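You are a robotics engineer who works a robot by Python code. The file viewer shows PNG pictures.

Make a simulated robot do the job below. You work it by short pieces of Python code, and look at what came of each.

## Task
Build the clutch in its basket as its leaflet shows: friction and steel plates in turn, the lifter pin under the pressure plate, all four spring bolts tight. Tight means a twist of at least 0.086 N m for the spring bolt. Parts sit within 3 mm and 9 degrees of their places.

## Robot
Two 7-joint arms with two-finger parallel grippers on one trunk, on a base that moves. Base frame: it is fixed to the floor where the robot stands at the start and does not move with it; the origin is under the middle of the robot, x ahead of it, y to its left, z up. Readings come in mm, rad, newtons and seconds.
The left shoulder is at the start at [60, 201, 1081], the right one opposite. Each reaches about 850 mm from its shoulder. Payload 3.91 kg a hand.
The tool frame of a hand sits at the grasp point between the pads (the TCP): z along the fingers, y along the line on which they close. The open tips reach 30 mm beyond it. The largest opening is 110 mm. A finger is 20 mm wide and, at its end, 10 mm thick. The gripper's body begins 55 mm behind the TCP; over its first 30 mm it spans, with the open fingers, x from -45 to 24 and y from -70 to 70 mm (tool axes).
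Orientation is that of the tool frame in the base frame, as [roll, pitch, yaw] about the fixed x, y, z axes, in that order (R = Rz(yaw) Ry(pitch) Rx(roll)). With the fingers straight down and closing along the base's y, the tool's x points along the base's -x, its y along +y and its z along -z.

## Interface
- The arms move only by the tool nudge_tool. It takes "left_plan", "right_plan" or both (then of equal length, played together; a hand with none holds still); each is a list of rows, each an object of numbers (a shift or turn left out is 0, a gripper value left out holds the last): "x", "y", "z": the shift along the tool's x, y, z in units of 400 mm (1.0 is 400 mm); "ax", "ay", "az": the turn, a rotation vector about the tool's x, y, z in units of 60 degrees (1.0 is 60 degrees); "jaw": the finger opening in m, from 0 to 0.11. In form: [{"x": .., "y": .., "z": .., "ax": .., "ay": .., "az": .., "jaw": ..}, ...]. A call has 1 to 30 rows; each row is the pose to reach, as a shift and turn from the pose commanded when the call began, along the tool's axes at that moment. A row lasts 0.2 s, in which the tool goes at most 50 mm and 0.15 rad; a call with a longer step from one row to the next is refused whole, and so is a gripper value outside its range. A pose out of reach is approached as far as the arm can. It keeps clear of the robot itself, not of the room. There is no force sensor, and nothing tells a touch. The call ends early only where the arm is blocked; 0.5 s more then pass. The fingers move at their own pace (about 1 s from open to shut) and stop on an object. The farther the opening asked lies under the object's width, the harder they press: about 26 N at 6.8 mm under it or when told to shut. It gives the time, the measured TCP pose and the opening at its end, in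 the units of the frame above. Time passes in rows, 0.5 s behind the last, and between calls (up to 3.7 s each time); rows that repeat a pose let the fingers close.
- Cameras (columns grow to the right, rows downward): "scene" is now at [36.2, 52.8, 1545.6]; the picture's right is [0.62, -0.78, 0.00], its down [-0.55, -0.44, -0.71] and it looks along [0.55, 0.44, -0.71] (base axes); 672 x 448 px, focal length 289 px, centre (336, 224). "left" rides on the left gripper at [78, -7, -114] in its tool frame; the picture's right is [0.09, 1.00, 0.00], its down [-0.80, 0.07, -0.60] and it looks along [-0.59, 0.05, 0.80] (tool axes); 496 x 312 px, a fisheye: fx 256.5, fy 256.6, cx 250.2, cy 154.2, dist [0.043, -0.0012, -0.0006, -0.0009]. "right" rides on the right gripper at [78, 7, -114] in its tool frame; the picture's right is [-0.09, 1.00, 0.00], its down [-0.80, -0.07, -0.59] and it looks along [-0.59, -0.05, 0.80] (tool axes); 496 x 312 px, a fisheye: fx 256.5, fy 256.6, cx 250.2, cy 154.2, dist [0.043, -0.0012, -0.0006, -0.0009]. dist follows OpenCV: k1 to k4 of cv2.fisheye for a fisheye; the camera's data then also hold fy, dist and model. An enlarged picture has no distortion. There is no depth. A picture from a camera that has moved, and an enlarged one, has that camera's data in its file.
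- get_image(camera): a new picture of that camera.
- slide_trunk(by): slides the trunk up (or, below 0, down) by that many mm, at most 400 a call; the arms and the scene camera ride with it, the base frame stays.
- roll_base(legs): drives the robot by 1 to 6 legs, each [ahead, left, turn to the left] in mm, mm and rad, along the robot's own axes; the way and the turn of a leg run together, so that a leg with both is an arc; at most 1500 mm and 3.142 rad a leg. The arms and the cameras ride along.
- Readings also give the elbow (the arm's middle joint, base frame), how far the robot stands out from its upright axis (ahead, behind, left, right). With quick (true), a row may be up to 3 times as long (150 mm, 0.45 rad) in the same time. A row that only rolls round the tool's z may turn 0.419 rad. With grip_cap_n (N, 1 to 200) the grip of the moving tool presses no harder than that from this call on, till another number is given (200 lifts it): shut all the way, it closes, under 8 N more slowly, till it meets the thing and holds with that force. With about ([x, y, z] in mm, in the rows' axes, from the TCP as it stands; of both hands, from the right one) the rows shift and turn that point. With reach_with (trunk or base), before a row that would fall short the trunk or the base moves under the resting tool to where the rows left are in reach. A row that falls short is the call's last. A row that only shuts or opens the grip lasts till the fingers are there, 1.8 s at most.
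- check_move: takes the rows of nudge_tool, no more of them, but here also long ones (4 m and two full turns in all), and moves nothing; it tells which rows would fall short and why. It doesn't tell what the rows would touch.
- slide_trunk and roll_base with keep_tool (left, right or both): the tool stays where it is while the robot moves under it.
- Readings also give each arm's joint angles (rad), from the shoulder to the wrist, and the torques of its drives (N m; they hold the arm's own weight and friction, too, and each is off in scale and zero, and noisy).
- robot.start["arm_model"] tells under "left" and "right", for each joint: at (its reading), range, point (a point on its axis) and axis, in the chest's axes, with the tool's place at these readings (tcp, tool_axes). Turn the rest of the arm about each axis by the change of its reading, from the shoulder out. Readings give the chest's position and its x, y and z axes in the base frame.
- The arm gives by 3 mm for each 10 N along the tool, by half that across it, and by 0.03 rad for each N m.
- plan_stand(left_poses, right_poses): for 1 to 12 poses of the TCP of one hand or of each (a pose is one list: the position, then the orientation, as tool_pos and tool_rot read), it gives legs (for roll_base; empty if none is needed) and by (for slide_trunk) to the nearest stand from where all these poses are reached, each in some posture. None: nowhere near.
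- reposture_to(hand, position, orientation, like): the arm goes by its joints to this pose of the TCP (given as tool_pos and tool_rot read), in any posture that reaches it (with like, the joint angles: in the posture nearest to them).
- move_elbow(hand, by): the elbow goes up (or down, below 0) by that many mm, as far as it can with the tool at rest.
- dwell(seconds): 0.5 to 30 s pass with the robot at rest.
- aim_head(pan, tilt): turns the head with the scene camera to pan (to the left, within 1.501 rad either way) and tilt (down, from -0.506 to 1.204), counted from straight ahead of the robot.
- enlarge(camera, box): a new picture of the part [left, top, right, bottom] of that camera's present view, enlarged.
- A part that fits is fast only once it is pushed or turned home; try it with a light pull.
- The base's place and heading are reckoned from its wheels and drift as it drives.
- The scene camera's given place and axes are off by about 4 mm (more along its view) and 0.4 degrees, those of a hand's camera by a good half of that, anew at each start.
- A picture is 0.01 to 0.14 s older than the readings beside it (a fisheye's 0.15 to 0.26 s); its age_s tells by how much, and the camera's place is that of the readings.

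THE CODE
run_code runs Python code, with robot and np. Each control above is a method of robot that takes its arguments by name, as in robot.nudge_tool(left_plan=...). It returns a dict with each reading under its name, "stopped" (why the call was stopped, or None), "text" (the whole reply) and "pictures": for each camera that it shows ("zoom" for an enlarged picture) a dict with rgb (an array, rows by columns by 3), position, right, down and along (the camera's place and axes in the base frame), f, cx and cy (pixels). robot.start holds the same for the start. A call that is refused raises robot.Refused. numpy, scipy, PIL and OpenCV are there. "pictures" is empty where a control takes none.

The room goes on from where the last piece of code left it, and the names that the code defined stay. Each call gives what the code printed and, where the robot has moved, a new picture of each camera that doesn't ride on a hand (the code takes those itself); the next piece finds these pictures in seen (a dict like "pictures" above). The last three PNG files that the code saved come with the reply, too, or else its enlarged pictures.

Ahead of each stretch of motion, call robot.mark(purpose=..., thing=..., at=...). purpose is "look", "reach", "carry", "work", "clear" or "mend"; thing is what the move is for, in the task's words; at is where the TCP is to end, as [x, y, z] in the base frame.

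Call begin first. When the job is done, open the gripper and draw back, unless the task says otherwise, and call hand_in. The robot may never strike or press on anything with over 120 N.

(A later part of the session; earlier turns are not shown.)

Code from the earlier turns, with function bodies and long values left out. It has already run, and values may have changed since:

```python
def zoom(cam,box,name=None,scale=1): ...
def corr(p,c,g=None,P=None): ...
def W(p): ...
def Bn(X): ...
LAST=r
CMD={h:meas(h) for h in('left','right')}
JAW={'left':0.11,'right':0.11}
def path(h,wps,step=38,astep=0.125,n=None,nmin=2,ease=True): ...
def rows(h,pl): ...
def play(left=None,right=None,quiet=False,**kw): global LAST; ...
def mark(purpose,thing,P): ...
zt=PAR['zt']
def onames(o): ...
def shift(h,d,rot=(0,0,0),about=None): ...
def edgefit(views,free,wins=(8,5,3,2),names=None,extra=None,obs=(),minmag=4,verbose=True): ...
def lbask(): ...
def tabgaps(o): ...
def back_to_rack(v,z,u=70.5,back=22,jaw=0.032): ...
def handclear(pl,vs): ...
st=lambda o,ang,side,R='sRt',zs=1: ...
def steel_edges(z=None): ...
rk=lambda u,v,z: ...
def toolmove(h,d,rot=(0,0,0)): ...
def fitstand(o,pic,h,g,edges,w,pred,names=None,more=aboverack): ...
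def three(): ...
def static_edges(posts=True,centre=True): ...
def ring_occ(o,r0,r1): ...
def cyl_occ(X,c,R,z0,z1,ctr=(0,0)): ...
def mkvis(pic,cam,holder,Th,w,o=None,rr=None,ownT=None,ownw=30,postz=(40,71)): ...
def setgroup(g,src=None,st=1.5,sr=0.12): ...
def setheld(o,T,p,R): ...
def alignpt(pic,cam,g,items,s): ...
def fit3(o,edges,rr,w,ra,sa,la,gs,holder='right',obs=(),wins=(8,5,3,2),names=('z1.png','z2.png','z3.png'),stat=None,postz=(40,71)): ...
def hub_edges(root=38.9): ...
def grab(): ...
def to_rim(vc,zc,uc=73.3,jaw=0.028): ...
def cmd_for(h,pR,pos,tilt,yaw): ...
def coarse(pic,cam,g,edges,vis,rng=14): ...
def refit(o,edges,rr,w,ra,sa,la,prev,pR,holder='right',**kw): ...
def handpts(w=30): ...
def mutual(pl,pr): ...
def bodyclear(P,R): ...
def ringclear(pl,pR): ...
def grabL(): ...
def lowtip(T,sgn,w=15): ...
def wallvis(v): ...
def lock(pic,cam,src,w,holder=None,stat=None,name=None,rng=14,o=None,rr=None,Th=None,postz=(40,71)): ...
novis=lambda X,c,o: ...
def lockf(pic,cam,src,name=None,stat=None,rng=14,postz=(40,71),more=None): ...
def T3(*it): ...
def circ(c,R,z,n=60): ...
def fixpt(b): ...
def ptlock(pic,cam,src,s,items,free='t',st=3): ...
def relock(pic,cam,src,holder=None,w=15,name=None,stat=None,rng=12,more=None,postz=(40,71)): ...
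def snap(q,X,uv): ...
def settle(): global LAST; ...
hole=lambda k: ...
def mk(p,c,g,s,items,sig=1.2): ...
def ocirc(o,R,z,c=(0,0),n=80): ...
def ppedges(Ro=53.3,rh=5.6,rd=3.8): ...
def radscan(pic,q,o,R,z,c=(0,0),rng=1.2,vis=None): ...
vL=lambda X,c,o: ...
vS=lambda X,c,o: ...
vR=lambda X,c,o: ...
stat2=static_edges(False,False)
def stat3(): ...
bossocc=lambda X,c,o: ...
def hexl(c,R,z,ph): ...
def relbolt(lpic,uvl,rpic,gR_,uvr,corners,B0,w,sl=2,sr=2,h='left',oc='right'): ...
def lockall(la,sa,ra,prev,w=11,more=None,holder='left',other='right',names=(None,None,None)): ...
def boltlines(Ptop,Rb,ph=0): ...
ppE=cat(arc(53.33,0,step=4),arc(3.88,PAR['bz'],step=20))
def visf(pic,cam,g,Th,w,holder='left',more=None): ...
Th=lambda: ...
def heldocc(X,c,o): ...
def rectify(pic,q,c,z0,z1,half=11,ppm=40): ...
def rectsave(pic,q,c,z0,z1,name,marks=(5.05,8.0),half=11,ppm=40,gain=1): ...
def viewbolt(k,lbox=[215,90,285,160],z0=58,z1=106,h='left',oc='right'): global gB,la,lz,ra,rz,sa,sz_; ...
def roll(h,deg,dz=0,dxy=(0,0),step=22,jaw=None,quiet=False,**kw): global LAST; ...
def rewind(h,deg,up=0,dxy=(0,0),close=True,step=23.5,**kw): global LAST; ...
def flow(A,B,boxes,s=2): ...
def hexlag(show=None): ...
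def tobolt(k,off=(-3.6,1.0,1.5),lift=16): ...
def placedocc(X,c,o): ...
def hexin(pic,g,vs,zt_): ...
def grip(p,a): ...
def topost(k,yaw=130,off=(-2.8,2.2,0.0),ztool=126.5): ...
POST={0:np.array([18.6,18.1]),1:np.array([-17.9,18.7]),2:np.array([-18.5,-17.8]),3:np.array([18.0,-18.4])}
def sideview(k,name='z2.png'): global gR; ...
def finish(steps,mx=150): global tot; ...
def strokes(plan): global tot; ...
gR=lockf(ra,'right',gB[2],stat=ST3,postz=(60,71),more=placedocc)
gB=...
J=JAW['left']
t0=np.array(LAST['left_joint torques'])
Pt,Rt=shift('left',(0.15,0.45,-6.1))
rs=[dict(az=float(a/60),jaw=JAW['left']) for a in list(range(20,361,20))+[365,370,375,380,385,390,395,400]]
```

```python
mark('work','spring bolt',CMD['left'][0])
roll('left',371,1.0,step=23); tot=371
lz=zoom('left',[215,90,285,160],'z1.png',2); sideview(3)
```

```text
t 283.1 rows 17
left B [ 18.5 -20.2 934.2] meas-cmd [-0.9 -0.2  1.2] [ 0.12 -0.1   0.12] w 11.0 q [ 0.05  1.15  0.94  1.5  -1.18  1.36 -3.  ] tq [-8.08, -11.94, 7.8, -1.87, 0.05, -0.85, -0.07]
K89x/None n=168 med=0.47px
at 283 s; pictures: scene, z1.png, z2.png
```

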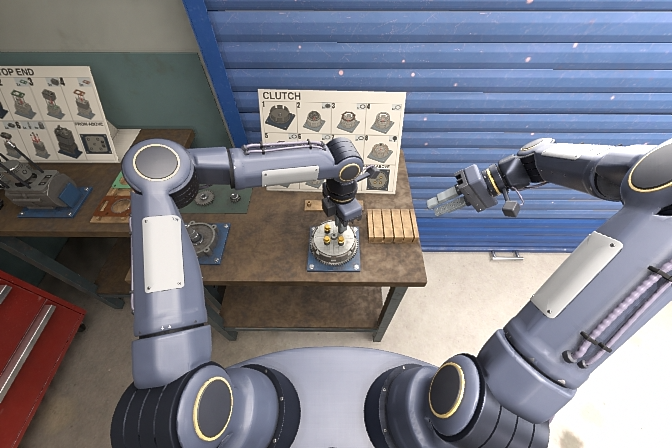

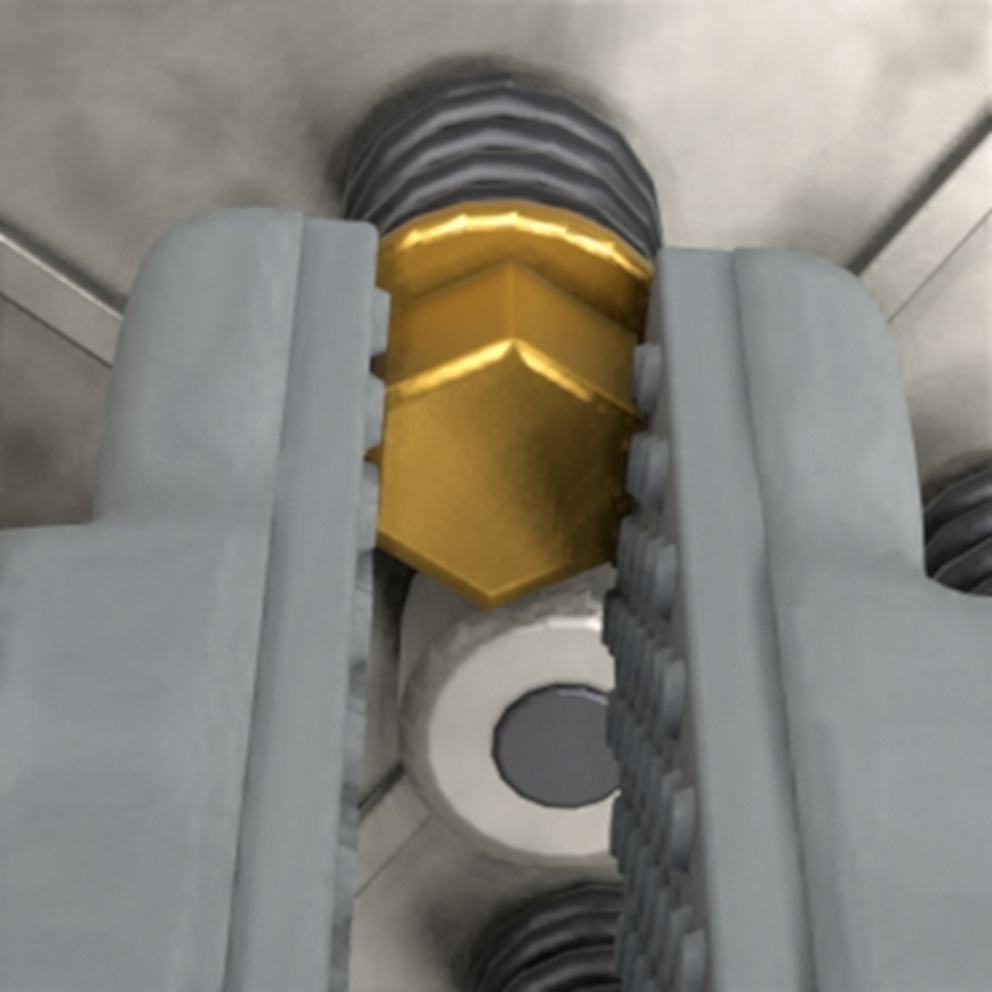

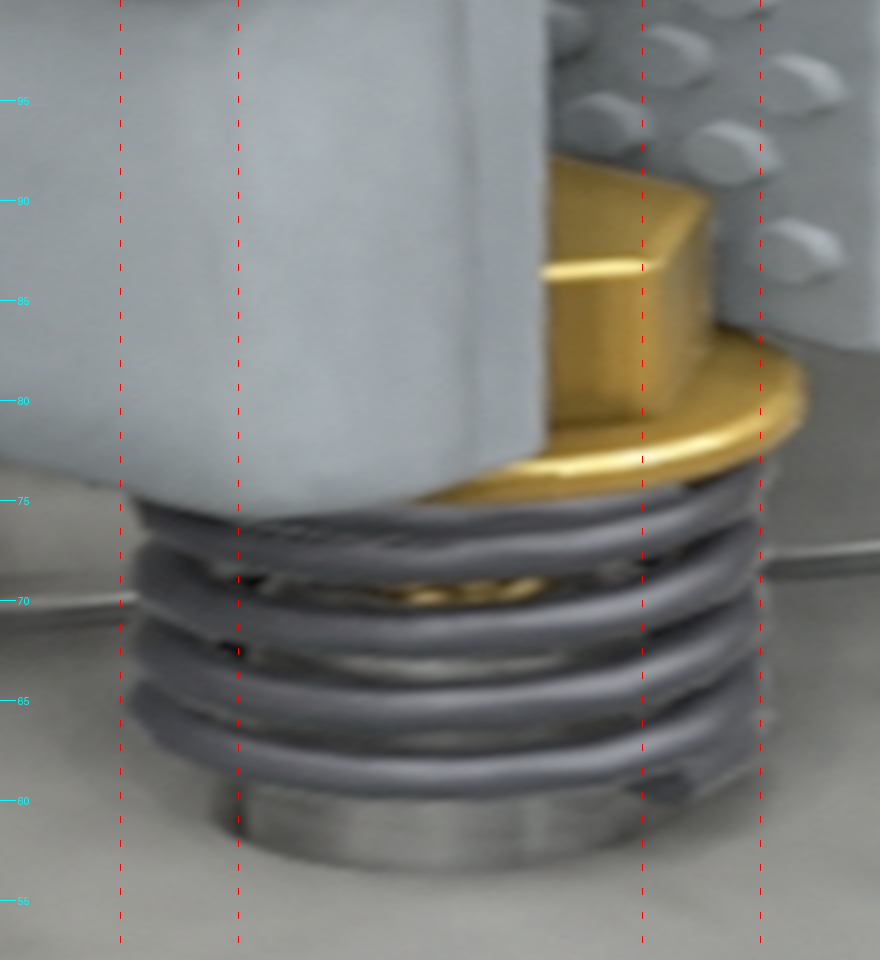

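```python
r=None
if strokes([(1.0,357),(0,360),(0,360)]):
    print(tot)
    if rewind('left',120,up=0): r=finish((46,14,14,14,14,14))
print(r,tot)
lz=zoom('left',[215,90,285,160],'z1.png',2); sideview(3)
```

```text
t 288.3 rows 20
left B [ 18.9 -21.  933.7] meas-cmd [-0.5 -0.9 -0.3] [ 0.1  -0.18  0.29] w 11.0 q [-0.65  0.91 -0.22  1.5  -0.18  0.91  2.69] tq [-6.5, -12.6, 1.48, -5.56, -0.05, -0.02, -0.06]
t 292.0 rows 16
left B [ 18.3 -21.6 931.8] meas-cmd [-1.1 -1.6 -1.2] [ 0.13 -0.1  -0.25] w 11.0 q [ 0.05  1.15  0.94  1.5  -1.17  1.36 -2.96] tq [-8.35, -13.92, 9.89, -3.31, 0.09, -0.6, -0.06]
t 297.2 rows 19
left B [ 19.6 -21.5 933.9] meas-cmd [ 0.2 -1.4  0.9] [0.1  0.17 0.04] w 11.1 q [-0.65  0.92 -0.23  1.5  -0.16  0.91  2.72] tq [-6.64, -11.97, 1.29, -5.12, 0.02, 0.04, -0.07]
t 300.9 rows 16
left B [ 18.7 -20.6 932.3] meas-cmd [-0.7 -0.5  0.3] [-0.05  0.08 -0.25] w 11.1 q [ 0.06  1.16  0.94  1.51 -1.18  1.36 -2.96] tq [-7.44, -11.71, 7.79, -1.93, 0.25, -0.3, -0.09]
t 305.7 rows 19
left B [ 19.1 -21.  931.9] meas-cmd [-0.3 -1.  -0.1] [0.13 0.33 0.21] w 11.0 q [-0.64  0.92 -0.2   1.5  -0.18  0.92  2.74] tq [-6.14, -12.42, 1.15, -5.32, -0.05, 0.03, -0.08]
t 309.4 rows 16
left B [ 18.7 -21.3 931.7] meas-cmd [-0.7 -1.3  0.7] [ 0.24 -0.16 -0.13] w 11.0 q [ 0.06  1.16  0.95  1.51 -1.19  1.36 -2.95] tq [-6.81, -13.62, 7.64, -1.9, -0.12, 0.05, -0.14]
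1448
t 312.4 rows 9
left B [ 18.4 -21.3 933.3] meas-cmd [-1.  -1.3  2.3] [ 0.07  0.13 -0.16] w 11.0 q [-0.08  1.03  0.67  1.51 -0.96  1.19 -0.96] tq [-6.98, -12.65, 5.7, -2.28, 0.08, 0.46, -0.05]
t 313.2 rows 2
left B [ 18.6 -21.2 933.1] meas-cmd [-0.9 -1.1  2.2] [-0.34  0.02  0.29] w 11.3 q [-0.01  1.08  0.79  1.51 -1.05  1.26 -1.7 ] tq [-6.93, -12.05, 6.0, -1.76, -0.02, 0.13, -0.19]
t 313.9 rows 1
left B [ 18.6 -21.5 933.1] meas-cmd [-0.9 -1.4  2.2] [0.26 0.07 0.49] w 11.3 q [-0.    1.09  0.82  1.5  -1.08  1.28 -1.94] tq [-8.83, -12.78, 7.87, -2.93, -0.01, -0.33, -0.28]
t 314.4 rows 1
left B [ 18.5 -21.6 933. ] meas-cmd [-0.9 -1.5  2.1] [0.34 0.34 0.33] w 12.3 q [ 0.    1.1   0.84  1.5  -1.09  1.3  -2.18] tq [-8.7, -12.91, 7.97, -2.94, 0.05, -0.67, -0.24]
pried at 1522
True 1522
K90x/None n=199 med=0.39px
at 314 s; pictures: scene, z1.png, z2.png
```

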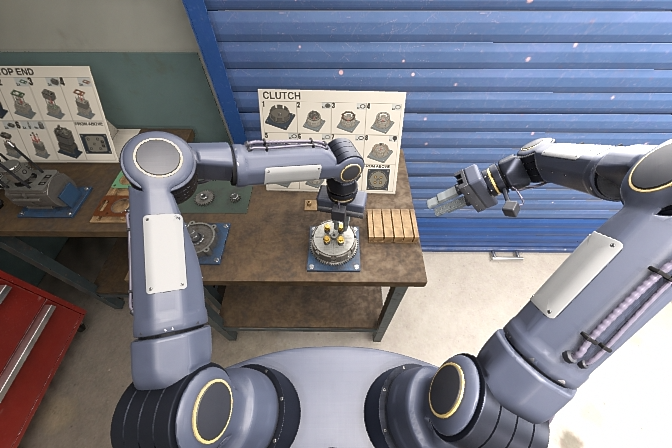

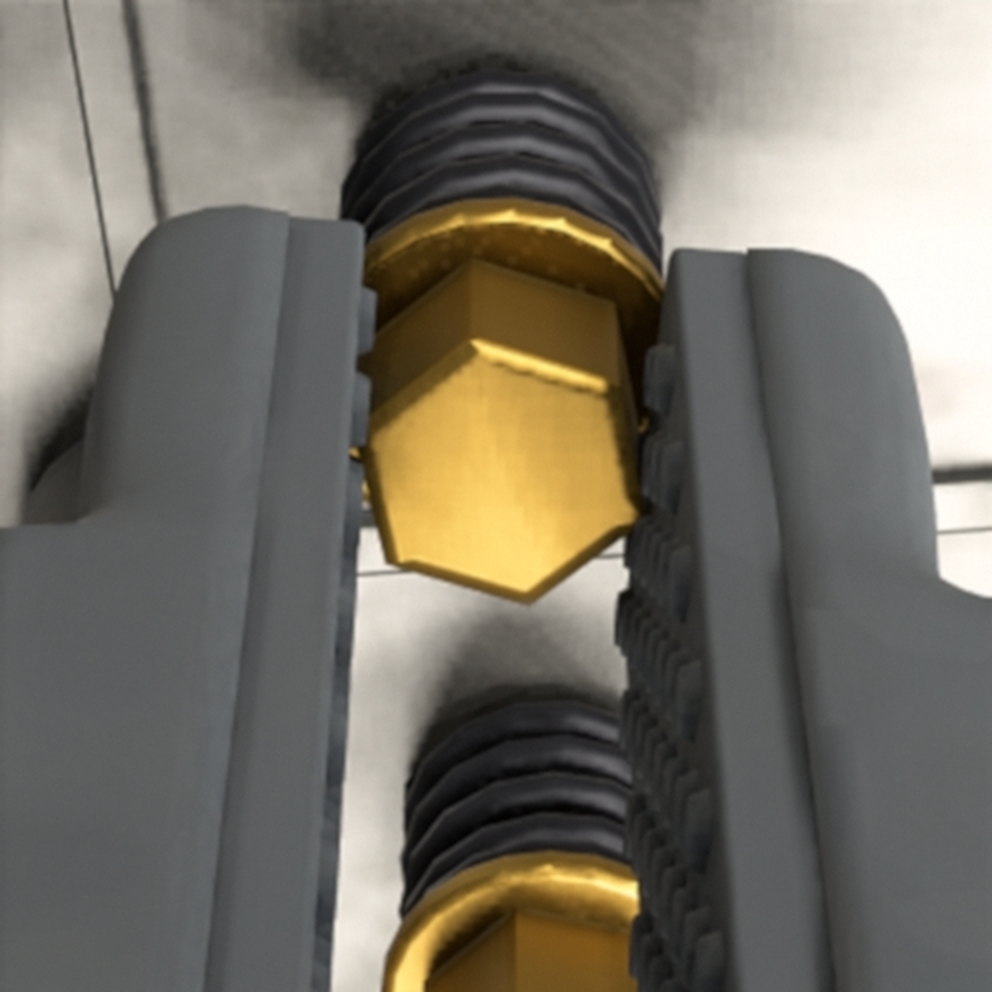

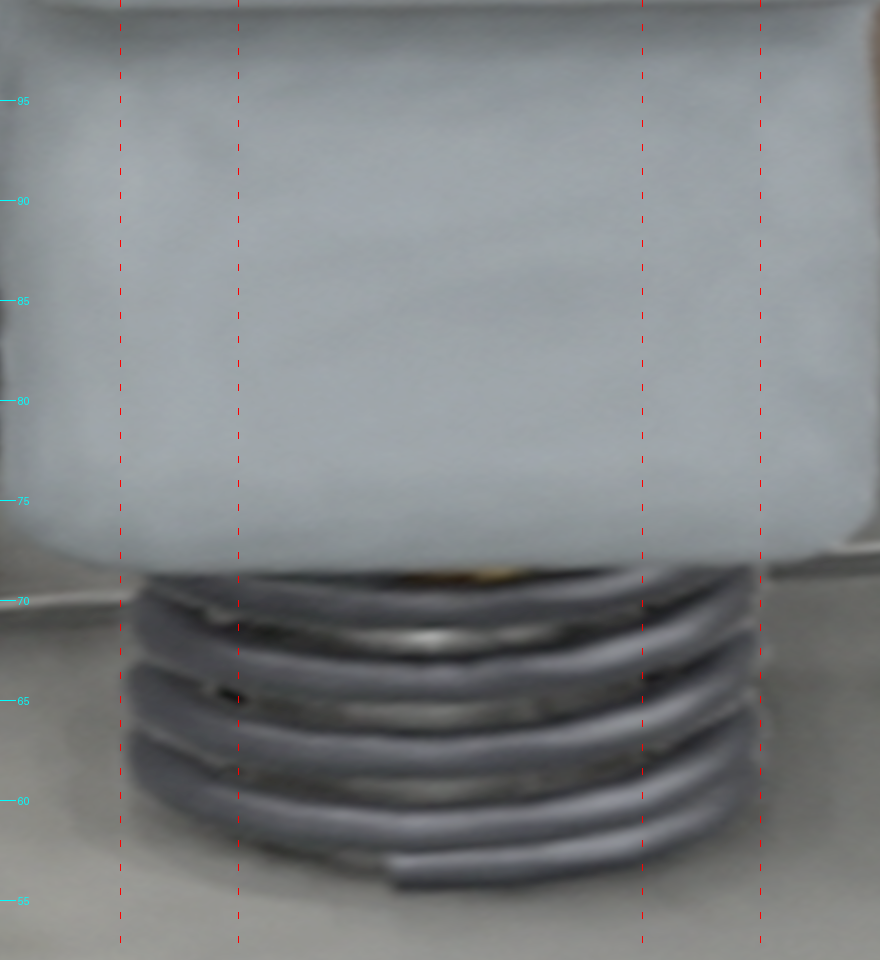

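```python
PLACED=[0,1,2,3]
P0,R0=CMD['left']
Pe=W((10,200,zt+200))
mark('clear','spring bolt',Pe)
play(left=[(P0,R0,0.023)],quiet=True)
pl=path('left',[(P0+[0,0,24],R0,0.023),(W((17,25,zt+175)),R0,0.035),(Pe,R0,0.05)],step=34)
print([np.round(Bn(p[0])-[0,0,zt+30]).tolist() for p in pl]); t=robot.check_move(left_plan=rows('left',pl))['text']; print(t)
if 'every row' in t: play(left=pl); settle()
sa=zoom('scene',[300,210,370,272],'z1.png',1.6); ra=zoom('right',[235,0,345,85],'z2.png',2); sw_=zoom('scene',[140,85,430,290],'z3.png',1.8)
```

```text
[[19.0, -20.0, 90.0], [19.0, -17.0, 112.0], [18.0, 8.0, 137.0], [16.0, 36.0, 148.0], [15.0, 64.0, 156.0], [14.0, 94.0, 162.0], [13.0, 126.0, 166.0], [11.0, 160.0, 169.0], [10.0, 187.0, 170.0], [10.0, 200.0, 170.0]]
every row is in reach
t 317.7 rows 10 chest [70.1, 413.9, 1079.6]
left B [  10.8  199.1 1021.2] meas-cmd [ 0.8 -0.9 -1.2] [-0.25 -0.18  0.16] w 50.0 q [ 0.59  0.7   1.07  1.68 -0.94  1.39 -2.63] tq [-5.95, -11.05, 6.14, -4.0, -0.14, 0.11, -0.04]
at 318 s; pictures: scene, z1.png, z2.png, z3.png
```

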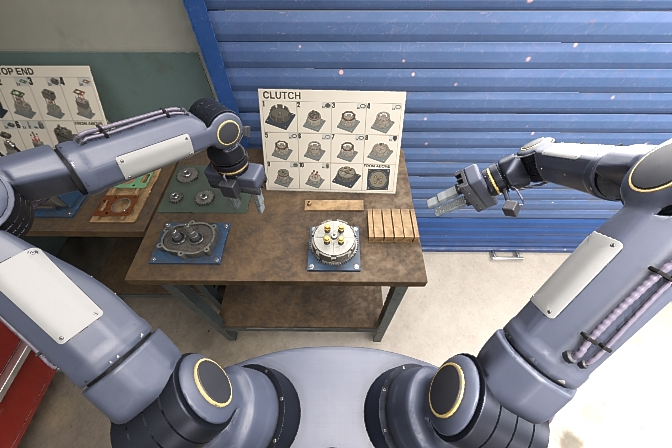

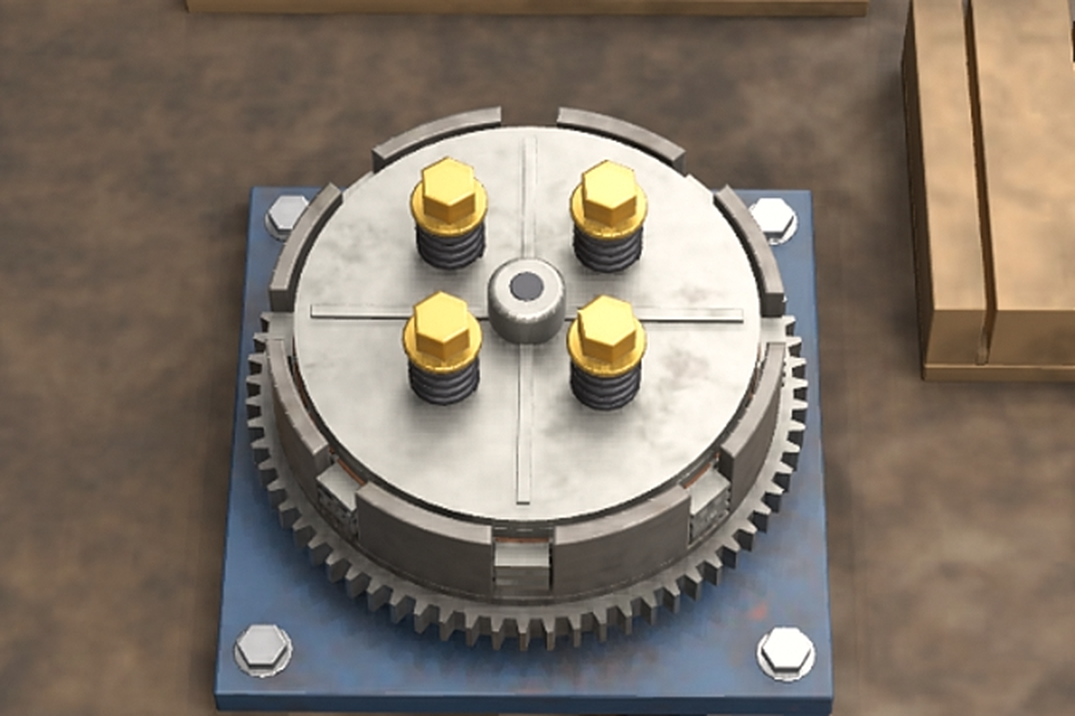

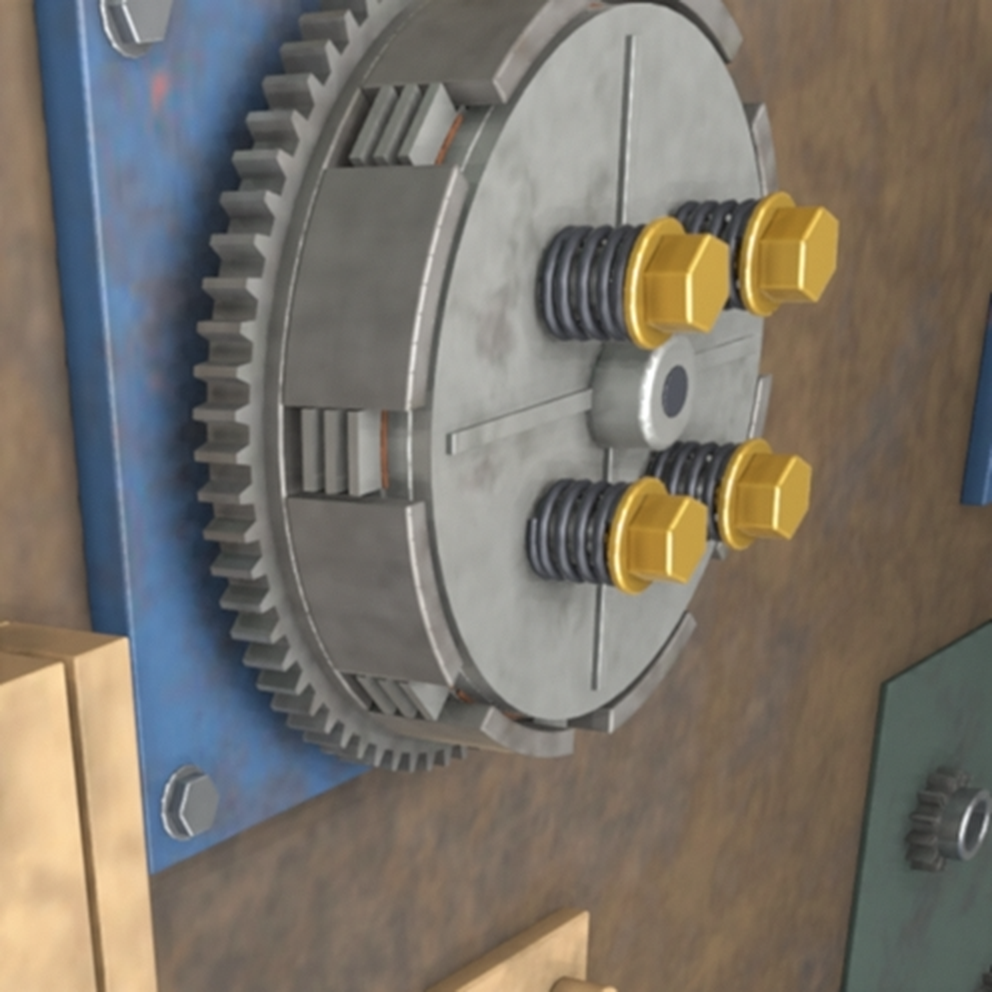

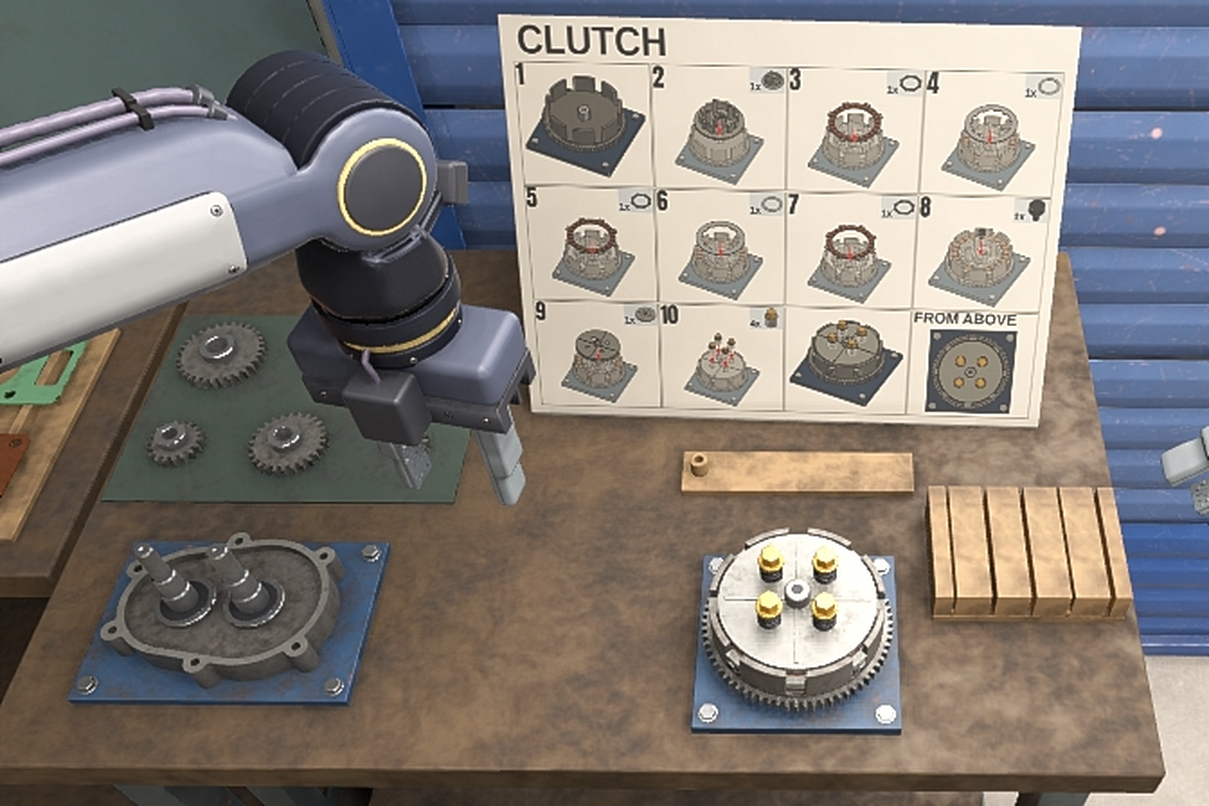

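```python
gS=lockf(sa,'scene',gB[1],stat=stat2,postz=None,more=placedocc); gR=lockf(ra,'right',gB[2],stat=stat2,postz=None,more=placedocc)
qs=corr(sa,'scene',gS); qr=corr(ra,'right',gR)
for n,a,b in(('far left',(448,180),(792,497)),('near left',(441,316),(819,254)),('near right',(607,319),(710,284)),('far right',(608,183),(688,541)),('plate boss',(526,286),(674,391))):
    print(n,T3((qs,a,1.6),(qr,b,2)))
vv=lambda X,c,o:placedocc(X,c,o)
edgefit([(sa,'scene',gS,[('PP',ppE)],vv),(ra,'right',gR,[('PP',ppE)],vv)],onames('PP')[:5],wins=(5,3,2))
print(LAST['left_grip_width'],LAST['right_grip_width'])
```

```text
K91x/None n=196 med=0.26px

K92x/None n=130 med=0.68px

far left (array([18.87, 17.89, 86.46]), [0.28, 0.28])
near left (array([-17.68,  18.48,  86.55]), [0.19, 0.19])
near right (array([-18.21, -18.1 ,  86.79]), [0.08, 0.08])
far right (array([ 18.45, -18.38,  86.47]), [0.16, 0.16])
plate boss (array([-0.16,  0.05, 71.97]), [0.22, 0.22])
K91x/PP n=105 med=0.51px; K92x/PP n=90 med=0.48px
PP_x=-0.31±0.05, PP_y=-0.11±0.07, PP_z=60.03±0.07, PP_rx=0.30±0.08, PP_ry=-0.27±0.08
50.0 29.7
at 318 s; pictures: none, as the robot has not moved
```

Request:
hand_in()

```text
Handed in.
```

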